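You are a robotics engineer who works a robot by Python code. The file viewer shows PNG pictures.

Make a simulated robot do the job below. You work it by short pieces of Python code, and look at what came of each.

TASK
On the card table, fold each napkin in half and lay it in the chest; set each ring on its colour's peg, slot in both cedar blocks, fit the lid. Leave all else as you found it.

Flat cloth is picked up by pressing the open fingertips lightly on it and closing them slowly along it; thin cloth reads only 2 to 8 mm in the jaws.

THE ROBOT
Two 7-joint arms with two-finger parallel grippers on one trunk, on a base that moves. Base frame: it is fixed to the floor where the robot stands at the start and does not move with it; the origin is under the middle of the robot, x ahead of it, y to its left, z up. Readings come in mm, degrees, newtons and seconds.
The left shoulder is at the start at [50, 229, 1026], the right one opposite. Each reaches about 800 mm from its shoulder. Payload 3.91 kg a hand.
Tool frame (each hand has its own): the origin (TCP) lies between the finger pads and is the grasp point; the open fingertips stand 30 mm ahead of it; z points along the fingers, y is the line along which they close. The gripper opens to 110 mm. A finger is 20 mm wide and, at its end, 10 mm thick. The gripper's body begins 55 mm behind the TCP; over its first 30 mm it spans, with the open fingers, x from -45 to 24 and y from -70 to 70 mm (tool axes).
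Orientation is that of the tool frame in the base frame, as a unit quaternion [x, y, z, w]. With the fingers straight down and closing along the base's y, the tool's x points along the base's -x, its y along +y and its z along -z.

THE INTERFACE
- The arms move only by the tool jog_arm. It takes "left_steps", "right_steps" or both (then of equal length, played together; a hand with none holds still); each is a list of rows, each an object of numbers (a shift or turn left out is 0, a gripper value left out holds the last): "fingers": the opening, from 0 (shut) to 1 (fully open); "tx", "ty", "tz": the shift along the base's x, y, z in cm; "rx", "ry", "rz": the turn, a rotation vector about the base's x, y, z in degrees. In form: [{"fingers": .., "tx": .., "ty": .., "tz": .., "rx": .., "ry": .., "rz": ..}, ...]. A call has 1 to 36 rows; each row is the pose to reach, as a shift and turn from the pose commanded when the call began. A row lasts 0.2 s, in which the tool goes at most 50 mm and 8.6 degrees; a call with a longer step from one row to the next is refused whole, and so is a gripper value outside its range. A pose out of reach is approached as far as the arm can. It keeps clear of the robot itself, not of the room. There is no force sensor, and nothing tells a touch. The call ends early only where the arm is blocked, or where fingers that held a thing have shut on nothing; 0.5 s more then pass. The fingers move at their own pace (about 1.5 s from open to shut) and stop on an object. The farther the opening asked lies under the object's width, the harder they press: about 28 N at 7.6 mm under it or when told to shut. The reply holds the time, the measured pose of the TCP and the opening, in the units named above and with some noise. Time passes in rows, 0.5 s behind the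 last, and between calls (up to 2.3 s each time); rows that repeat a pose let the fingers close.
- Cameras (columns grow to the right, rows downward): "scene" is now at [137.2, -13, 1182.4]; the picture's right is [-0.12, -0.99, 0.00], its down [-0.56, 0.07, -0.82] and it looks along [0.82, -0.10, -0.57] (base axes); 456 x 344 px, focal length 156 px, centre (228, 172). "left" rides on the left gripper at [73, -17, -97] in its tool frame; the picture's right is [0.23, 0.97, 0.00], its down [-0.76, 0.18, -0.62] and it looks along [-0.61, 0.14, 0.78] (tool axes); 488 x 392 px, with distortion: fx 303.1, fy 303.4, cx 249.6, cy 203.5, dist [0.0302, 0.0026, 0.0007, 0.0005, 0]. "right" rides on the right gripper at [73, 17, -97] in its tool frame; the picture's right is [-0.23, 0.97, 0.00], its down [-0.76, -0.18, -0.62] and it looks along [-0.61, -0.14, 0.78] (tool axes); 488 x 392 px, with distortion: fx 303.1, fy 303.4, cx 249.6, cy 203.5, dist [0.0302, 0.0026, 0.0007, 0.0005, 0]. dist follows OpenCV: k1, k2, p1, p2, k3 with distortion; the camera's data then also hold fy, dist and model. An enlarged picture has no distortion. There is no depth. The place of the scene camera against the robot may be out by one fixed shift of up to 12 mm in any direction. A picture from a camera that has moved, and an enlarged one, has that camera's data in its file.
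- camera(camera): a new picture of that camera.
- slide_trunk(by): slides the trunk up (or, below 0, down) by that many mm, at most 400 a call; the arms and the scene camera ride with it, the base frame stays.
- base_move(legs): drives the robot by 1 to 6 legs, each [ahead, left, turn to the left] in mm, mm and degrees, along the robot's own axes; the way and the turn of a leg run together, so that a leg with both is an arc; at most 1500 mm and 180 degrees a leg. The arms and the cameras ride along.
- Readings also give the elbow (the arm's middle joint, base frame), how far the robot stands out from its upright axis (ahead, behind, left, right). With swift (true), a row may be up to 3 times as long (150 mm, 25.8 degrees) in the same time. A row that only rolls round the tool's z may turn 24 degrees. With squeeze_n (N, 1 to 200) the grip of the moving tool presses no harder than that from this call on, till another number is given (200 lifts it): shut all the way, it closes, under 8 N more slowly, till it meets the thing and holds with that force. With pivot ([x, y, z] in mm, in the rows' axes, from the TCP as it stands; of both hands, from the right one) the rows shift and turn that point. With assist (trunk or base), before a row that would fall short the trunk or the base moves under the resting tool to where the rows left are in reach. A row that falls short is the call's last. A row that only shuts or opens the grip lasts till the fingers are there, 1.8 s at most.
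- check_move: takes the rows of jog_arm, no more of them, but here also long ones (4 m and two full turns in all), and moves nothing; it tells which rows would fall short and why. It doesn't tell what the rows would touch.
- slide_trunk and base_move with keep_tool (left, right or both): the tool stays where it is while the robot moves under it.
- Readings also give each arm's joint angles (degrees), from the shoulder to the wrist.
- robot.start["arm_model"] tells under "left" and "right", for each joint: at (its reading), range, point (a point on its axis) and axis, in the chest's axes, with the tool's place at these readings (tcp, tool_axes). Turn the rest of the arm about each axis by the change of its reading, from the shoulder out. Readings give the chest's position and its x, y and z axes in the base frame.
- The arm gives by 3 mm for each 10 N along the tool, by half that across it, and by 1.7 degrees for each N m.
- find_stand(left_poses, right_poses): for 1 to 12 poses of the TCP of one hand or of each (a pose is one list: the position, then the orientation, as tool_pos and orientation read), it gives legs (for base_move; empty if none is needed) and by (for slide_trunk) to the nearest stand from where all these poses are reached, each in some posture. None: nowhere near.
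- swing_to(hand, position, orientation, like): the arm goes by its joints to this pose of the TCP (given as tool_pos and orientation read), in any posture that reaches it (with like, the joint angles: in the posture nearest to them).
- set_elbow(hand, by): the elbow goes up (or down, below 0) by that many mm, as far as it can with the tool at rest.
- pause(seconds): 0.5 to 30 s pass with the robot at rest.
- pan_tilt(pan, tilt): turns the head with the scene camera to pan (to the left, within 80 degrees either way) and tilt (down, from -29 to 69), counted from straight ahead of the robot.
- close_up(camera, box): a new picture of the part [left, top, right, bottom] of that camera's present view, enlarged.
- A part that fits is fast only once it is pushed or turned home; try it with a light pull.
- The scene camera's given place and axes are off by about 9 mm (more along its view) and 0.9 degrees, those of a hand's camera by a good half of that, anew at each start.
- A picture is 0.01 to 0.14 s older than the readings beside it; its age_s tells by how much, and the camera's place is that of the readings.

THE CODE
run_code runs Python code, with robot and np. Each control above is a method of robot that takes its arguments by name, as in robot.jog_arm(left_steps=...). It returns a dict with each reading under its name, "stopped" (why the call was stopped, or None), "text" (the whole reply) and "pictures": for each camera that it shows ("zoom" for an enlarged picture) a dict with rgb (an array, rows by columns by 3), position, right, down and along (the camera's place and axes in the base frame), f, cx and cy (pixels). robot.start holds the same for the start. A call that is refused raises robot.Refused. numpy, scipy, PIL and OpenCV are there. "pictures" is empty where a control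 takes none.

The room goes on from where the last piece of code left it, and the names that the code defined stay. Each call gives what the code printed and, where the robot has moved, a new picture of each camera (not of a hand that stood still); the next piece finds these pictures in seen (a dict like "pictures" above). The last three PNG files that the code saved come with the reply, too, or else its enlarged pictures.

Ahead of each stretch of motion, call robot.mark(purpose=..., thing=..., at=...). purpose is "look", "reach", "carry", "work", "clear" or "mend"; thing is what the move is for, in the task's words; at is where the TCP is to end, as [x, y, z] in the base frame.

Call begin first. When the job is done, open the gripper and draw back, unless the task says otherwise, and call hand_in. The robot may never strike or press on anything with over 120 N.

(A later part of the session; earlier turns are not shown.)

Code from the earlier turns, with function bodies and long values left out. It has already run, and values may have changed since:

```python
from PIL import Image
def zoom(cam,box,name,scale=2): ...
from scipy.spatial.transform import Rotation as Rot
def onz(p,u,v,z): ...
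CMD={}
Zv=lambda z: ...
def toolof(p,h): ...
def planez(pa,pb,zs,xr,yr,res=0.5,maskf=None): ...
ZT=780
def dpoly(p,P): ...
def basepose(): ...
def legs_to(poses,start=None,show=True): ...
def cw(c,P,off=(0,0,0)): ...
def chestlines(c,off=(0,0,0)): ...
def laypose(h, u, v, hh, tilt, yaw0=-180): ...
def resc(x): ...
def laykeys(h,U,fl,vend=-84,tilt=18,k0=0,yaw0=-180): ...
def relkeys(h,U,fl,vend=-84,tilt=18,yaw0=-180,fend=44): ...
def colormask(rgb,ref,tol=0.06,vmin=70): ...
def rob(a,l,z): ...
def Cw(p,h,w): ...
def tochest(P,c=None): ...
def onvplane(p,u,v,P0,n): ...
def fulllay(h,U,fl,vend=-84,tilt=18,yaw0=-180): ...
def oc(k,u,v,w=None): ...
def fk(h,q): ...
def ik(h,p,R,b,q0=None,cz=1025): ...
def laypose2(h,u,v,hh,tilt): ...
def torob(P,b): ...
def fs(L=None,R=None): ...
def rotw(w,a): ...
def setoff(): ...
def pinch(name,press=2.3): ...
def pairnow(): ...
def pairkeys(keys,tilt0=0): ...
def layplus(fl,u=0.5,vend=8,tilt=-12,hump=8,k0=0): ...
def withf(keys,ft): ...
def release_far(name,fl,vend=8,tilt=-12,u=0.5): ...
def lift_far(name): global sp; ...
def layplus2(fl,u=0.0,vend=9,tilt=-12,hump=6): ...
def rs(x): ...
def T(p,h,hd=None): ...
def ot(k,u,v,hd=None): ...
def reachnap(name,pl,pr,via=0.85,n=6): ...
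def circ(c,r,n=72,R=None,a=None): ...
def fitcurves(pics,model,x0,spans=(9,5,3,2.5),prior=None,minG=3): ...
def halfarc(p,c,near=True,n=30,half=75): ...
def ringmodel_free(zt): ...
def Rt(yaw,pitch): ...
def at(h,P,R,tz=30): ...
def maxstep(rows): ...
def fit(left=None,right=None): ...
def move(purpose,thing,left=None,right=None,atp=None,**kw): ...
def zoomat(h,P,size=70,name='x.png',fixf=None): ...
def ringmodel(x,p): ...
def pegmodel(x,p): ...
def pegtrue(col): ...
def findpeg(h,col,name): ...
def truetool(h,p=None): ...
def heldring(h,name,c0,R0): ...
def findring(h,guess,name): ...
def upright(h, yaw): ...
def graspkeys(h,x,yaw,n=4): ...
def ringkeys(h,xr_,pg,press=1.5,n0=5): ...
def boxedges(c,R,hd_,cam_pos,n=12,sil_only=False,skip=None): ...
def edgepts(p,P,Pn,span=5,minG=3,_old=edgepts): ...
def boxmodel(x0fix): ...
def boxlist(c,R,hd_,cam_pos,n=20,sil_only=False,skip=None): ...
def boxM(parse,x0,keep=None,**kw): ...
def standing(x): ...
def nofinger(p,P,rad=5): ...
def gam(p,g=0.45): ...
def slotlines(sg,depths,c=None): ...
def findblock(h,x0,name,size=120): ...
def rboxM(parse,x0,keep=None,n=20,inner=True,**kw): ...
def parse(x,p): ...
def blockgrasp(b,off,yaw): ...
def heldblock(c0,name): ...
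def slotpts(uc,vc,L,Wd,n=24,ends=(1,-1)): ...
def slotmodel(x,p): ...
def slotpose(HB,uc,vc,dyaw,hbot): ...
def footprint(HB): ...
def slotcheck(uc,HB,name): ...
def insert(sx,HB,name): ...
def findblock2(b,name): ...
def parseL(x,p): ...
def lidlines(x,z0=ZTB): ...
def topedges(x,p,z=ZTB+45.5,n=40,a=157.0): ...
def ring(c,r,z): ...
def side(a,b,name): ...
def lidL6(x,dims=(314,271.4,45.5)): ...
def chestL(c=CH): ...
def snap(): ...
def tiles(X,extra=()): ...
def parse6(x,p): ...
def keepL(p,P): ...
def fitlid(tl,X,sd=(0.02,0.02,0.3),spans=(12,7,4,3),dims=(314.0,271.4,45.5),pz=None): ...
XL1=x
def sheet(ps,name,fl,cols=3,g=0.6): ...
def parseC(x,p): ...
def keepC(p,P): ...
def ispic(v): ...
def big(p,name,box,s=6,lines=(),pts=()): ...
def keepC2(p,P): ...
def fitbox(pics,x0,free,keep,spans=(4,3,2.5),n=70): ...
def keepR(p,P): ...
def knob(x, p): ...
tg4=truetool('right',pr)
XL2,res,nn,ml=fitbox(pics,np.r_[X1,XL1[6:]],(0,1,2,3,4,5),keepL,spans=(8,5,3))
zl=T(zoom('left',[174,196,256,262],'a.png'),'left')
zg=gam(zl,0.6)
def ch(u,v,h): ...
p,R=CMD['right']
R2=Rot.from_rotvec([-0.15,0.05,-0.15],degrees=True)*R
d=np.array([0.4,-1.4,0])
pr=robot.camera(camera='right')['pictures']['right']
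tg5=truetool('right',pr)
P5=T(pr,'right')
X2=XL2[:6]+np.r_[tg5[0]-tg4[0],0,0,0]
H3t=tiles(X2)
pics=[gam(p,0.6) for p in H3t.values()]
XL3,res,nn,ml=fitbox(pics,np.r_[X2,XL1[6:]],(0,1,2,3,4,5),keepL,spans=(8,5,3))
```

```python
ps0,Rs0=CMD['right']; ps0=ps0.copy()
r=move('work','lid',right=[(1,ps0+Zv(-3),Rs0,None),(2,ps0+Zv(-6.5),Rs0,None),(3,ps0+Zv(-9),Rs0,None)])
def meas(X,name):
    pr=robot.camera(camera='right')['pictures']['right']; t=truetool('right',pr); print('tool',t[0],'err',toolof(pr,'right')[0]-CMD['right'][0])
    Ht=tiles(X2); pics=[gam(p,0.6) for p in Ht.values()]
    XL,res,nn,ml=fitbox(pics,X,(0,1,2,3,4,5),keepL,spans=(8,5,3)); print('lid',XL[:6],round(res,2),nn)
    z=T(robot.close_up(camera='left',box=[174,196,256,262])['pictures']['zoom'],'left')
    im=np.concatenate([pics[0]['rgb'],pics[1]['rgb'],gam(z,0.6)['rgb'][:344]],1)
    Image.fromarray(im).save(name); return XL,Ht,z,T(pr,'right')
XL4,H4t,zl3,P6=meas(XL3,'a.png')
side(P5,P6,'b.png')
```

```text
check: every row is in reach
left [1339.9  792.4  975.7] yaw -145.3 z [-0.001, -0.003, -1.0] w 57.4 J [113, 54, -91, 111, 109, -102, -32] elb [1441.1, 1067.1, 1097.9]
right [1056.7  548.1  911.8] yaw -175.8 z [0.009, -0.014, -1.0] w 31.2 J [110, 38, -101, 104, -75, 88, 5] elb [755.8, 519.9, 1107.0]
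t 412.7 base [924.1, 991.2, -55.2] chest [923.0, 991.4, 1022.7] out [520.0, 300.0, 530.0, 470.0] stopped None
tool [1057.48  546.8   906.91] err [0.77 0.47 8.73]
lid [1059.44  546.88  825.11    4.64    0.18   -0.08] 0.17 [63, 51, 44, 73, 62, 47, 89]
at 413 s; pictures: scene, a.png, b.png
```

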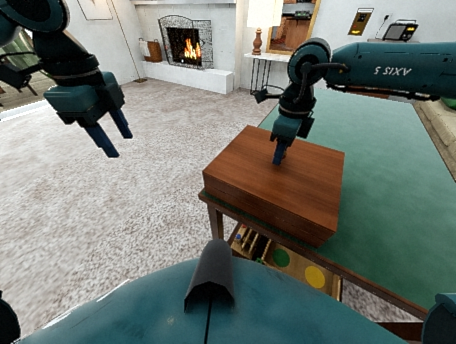

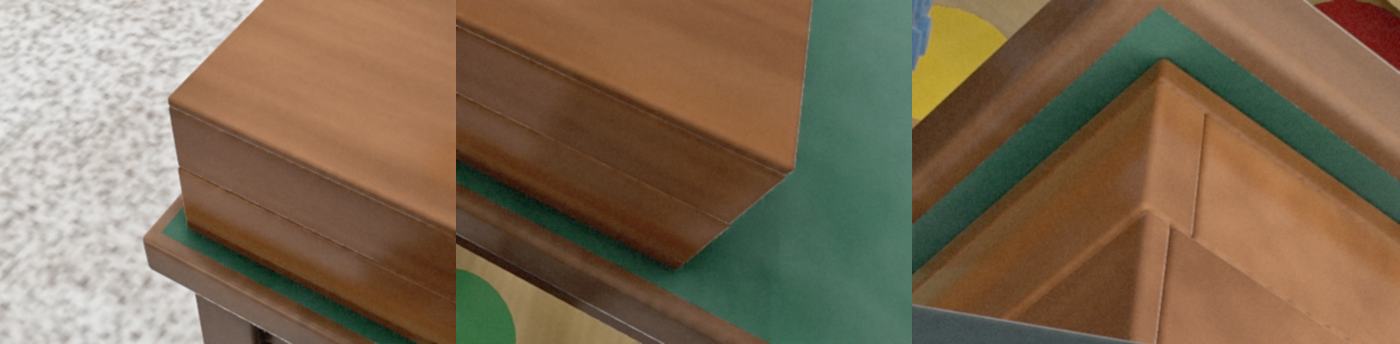

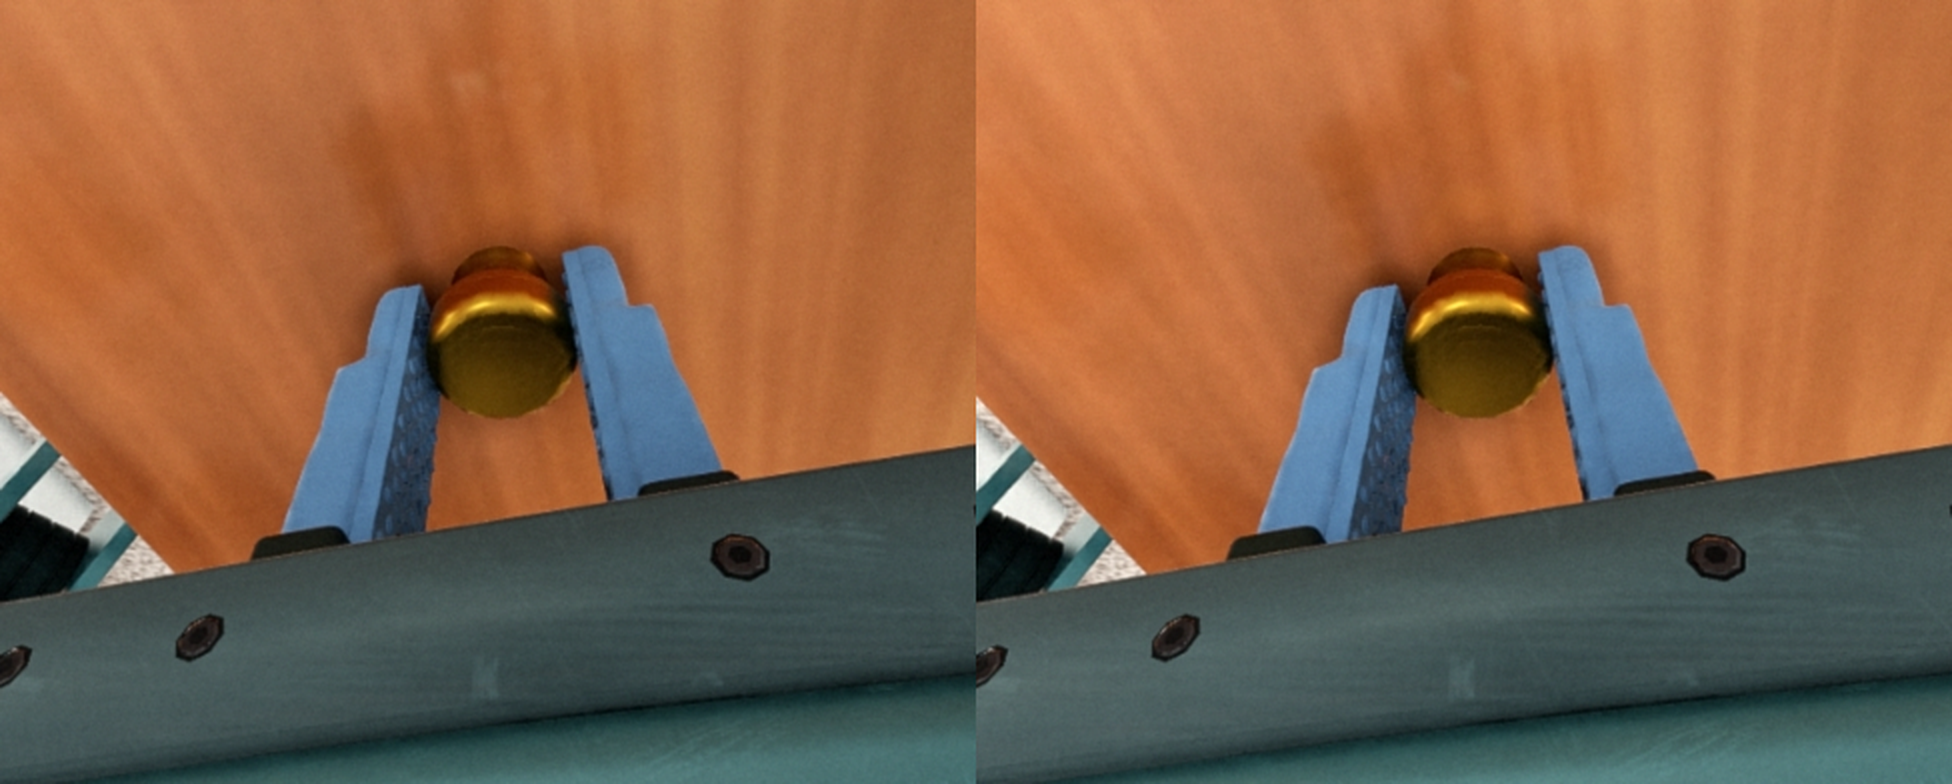

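```python
r=move('work','lid',right=[(1,ps0+Zv(-3),Rs0,None),(2,ps0+Zv(1),Rs0,None),(3,ps0+Zv(3),Rs0,None)])
XL5,H5t,zl4,P7=meas(XL4,'a.png')
```

```text
check: every row is in reach
left [1340.4  791.8  975.8] yaw -145.3 z [-0.002, -0.001, -1.0] w 57.4 J [113, 54, -91, 111, 109, -102, -32] elb [1441.1, 1067.1, 1097.9]
right [1056.2  548.5  914.9] yaw -175.8 z [0.002, -0.01, -1.0] w 31.2 J [110, 38, -100, 104, -75, 88, 5] elb [757.3, 521.0, 1108.1]
t 413.6 base [924.1, 991.2, -55.2] chest [923.1, 990.6, 1022.3] out [520.0, 300.0, 530.0, 470.0] stopped None
tool [1057.07  547.22  910.41] err [0.36 0.89 0.24]
lid [1058.94  547.33  828.39    4.64    0.36    0.08] 0.11 [64, 53, 44, 73, 62, 47, 89]
at 414 s; pictures: scene, right, a.png
```

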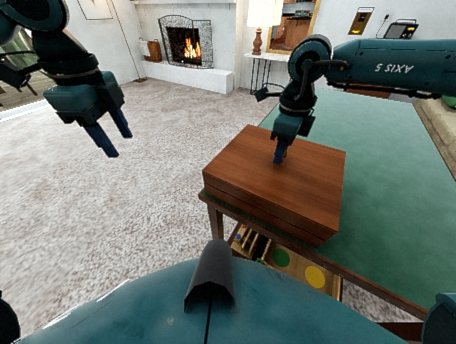

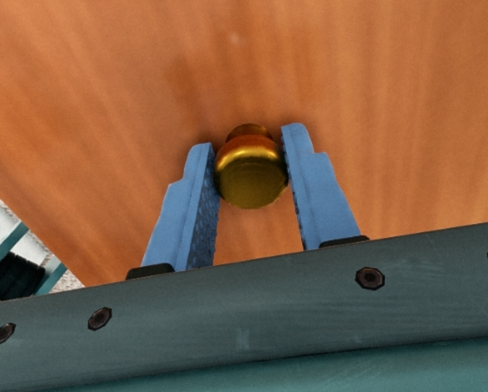

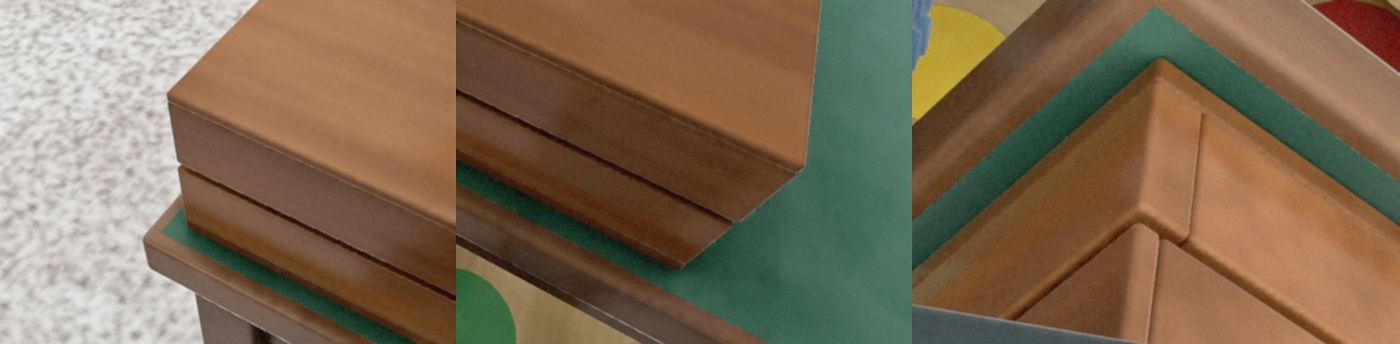

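```python
ps1=ps0+[0,0.6,0]; Rs1=Rot.from_euler('z',0.15,degrees=True)*Rs0
r=move('work','lid',right=[(1,ps0+Zv(10),Rs0,None),(2,ps1+Zv(22),Rs1,None),(3,ps1+Zv(22),Rs1,None),(4,ps1+Zv(13),Rs1,None),(5,ps1+Zv(8),Rs1,None),(6,ps1+Zv(4),Rs1,None),(7,ps1+Zv(-1),Rs1,None)])
XL6,H6t,zl5,P8=meas(XL4,'a.png')
```

```text
check: every row is in reach
left [1340.3  791.9  975.5] yaw -145.3 z [-0.002, -0.001, -1.0] w 57.4 J [113, 54, -91, 111, 109, -102, -32] elb [1441.1, 1068.1, 1099.2]
right [1056.1  549.3  911.6] yaw -175.8 z [0.003, -0.014, -1.0] w 31.2 J [110, 38, -101, 105, -75, 88, 6] elb [757.3, 521.0, 1108.1]
t 415.3 base [924.1, 991.2, -55.2] chest [923.3, 990.5, 1023.1] out [520.0, 300.0, 530.0, 470.0] stopped None
tool [1056.99  548.08  907.  ] err [0.28 1.16 0.82]
lid [1059.    547.94  825.19    4.67    0.19   -0.01] 0.24 [63, 54, 44, 73, 62, 48, 88]
at 415 s; pictures: scene, right, a.png
```

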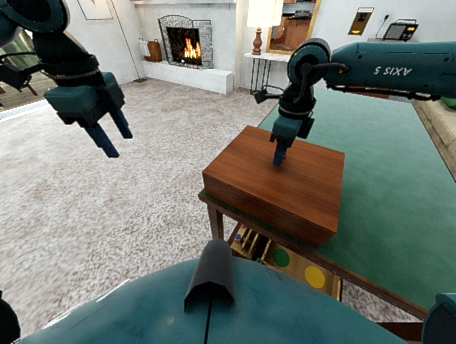

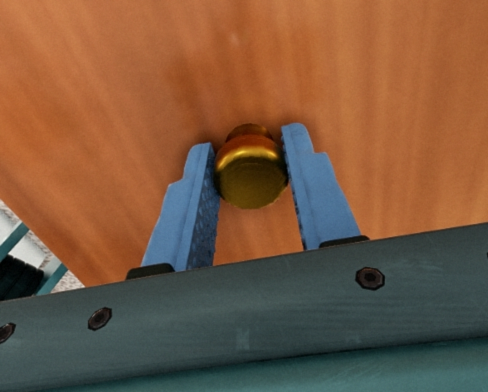

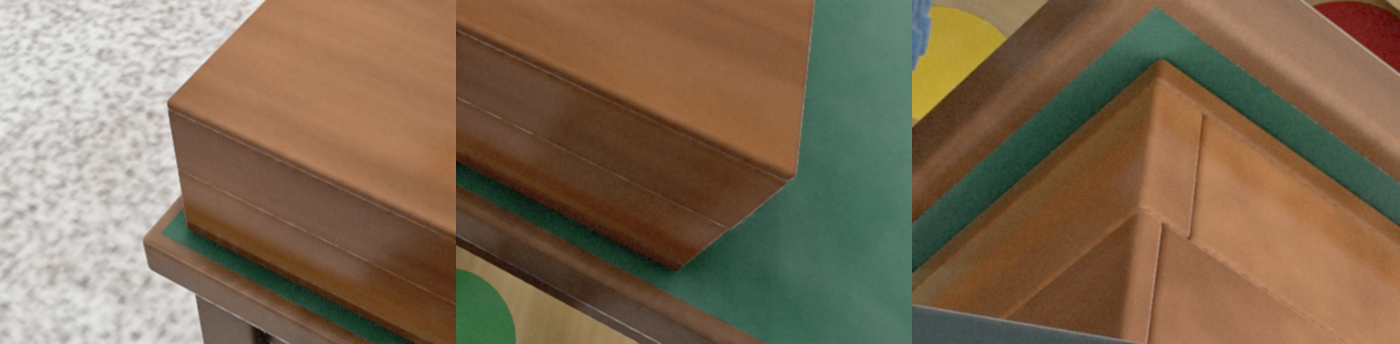

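```python
r=move('work','lid',right=[(1,ps1+Zv(-5),Rs1,None),(2,ps1+Zv(-9.5),Rs1,None),(3,ps1+Zv(-13),Rs1,None)])
XL7,H7t,zl6,P9=meas(XL6,'a.png')
r=move('work','lid',right=[(1,ps1+Zv(-6),Rs1,None),(2,ps1+Zv(-1),Rs1,None),(3,ps1+Zv(1.3),Rs1,None)])
XL8,H8t,zl7,P10=meas(XL7,'b.png')
```

```text
check: every row is in reach
left [1339.6  793.   975.7] yaw -145.3 z [-0.001, -0.003, -1.0] w 57.4 J [112, 54, -91, 111, 109, -102, -32] elb [1441.1, 1068.1, 1099.2]
right [1056.1  549.3  911.5] yaw -175.8 z [0.009, -0.018, -1.0] w 31.2 J [110, 38, -101, 105, -76, 87, 6] elb [755.9, 520.0, 1107.0]
t 416.3 base [924.1, 991.2, -55.2] chest [922.3, 991.9, 1023.5] out [520.0, 300.0, 530.0, 470.0] stopped None
tool [1056.92  547.89  906.87] err [ 0.21  0.96 12.69]
lid [1058.9   548.1   825.15    4.67    0.15   -0.07] 0.23 [63, 53, 43, 75, 62, 48, 88]
check: every row is in reach
left [1340.7  791.4  975.9] yaw -145.3 z [-0.002, -0.001, -1.0] w 57.4 J [113, 54, -91, 111, 109, -102, -32] elb [1441.0, 1066.9, 1098.9]
right [1056.3  548.5  913.3] yaw -175.8 z [0.002, -0.01, -1.0] w 31.2 J [110, 38, -101, 105, -75, 88, 5] elb [757.0, 520.9, 1107.9]
t 417.4 base [924.2, 991.2, -55.2] chest [923.3, 990.7, 1023.2] out [520.0, 300.0, 530.0, 470.0] stopped None
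tool [1057.1   547.28  908.89] err [0.39 0.35 0.42]
lid [1058.78  547.71  826.66    4.66    0.61    0.02] 0.11 [62, 54, 38, 73, 62, 47, 88]
at 417 s; pictures: scene, a.png, b.png
```

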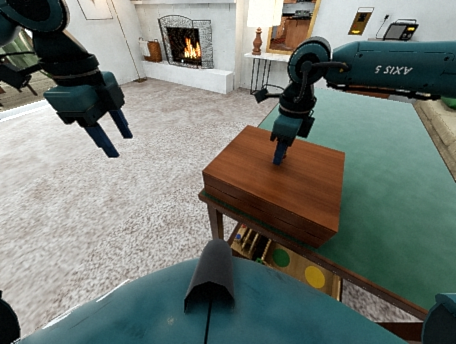

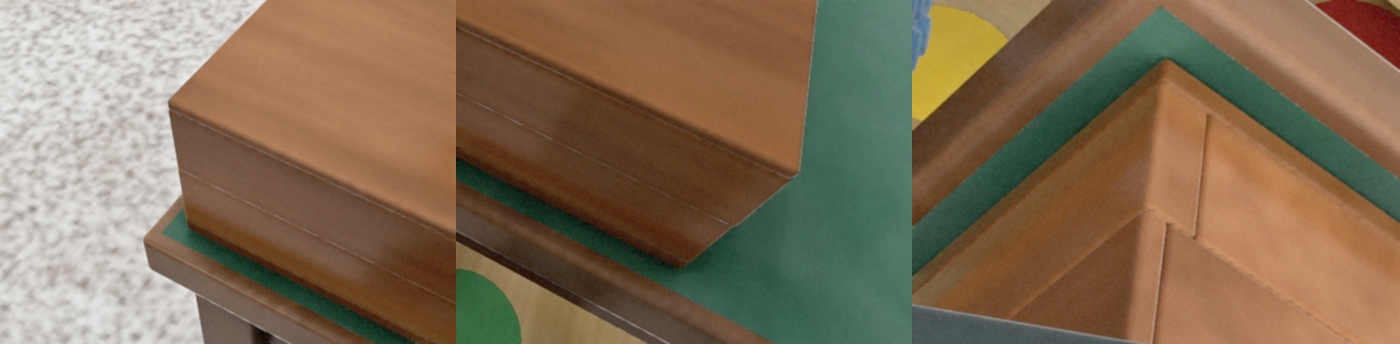

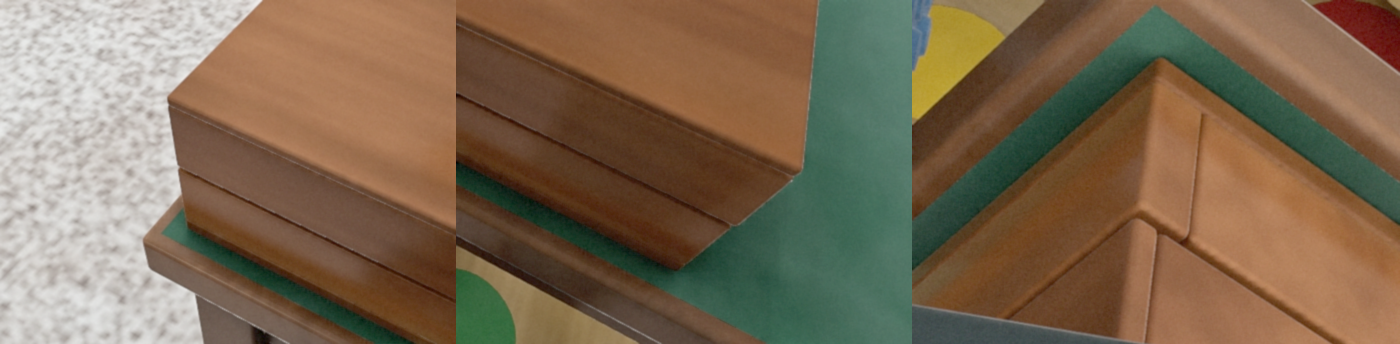

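```python
r=move('carry','lid',right=[(1,ps1+Zv(-2.5),Rs1,None)],quiet=True)
up=ps1+Zv(75); back=ps1+[-70,50,135]
r=move('clear','lid',right=[(1,ps1+Zv(-2.5),Rs1,58),(2,ps1+Zv(15),Rs1,60),(4,up,Rs1,None),(7,back,Rs1,None)],atp=back)
Ht=tiles(X2); pics=[gam(p,0.6) for p in Ht.values()]
XL9,res,nn,ml=fitbox(pics,XL7,(0,1,2,3,4,5),keepL,spans=(8,5,3)); print('lid',XL9[:6],round(res,2),nn)
z=T(robot.close_up(camera='left',box=[174,196,256,262])['pictures']['zoom'],'left')
Image.fromarray(np.concatenate([pics[0]['rgb'],pics[1]['rgb'],gam(z,0.6)['rgb'][:344]],1)).save('a.png')
zoom('scene',[185,105,365,255],'b.png');
```

```text
check: every row is in reach
check: every row is in reach
left [1340.6  791.7  975.6] yaw -145.3 z [-0.002, -0.001, -1.0] w 57.4 J [113, 54, -91, 111, 109, -102, -32] elb [1440.9, 1067.0, 1097.8]
right [ 986.7  599.1 1047.1] yaw -175.3 z [-0.002, -0.012, -1.0] w 58.2 J [127, 45, -92, 111, -58, 103, 9] elb [701.0, 547.9, 1160.9]
t 420.6 base [924.1, 991.2, -55.2] chest [923.2, 991.0, 1022.8] out [460.0, 300.0, 530.0, 490.0] stopped None
lid [1059.86  547.47  825.1     4.65    0.21   -0.06] 0.17 [62, 54, 42, 73, 62, 47, 88]
at 421 s; pictures: scene, right, a.png, b.png
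```

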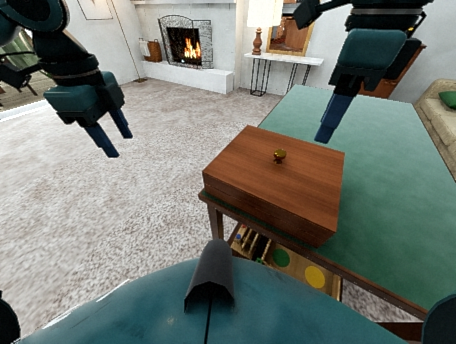

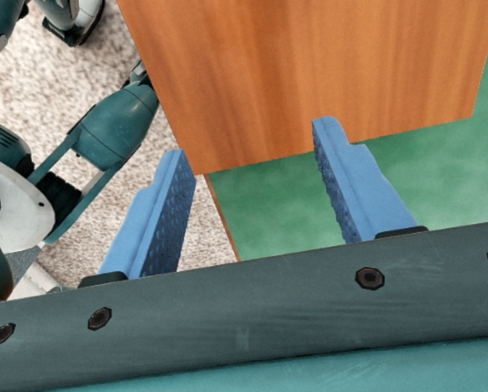

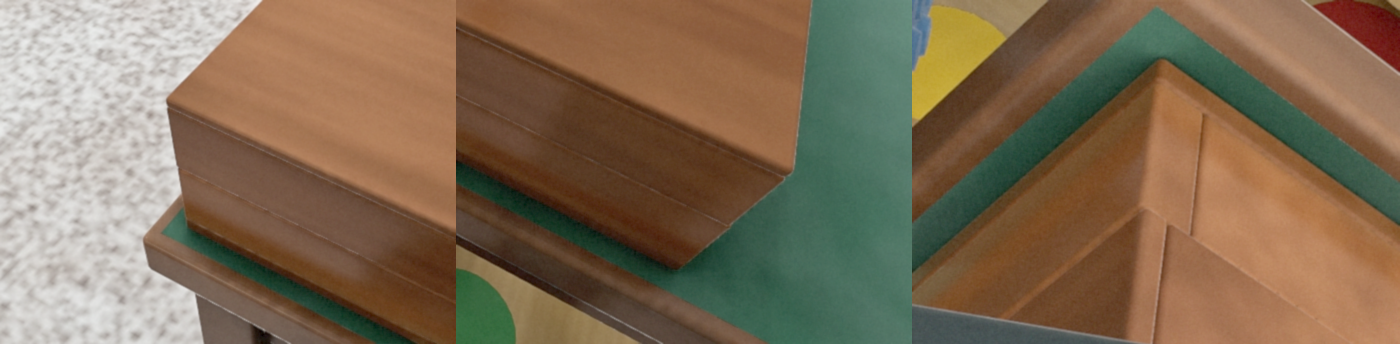

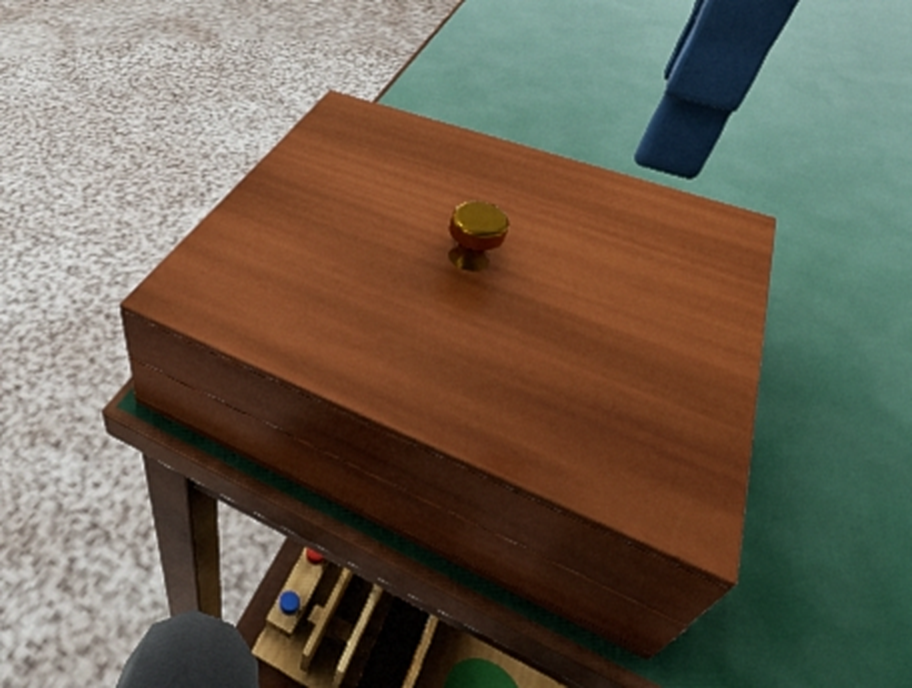

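Request:
hand_in()

```text
Handed in.
```

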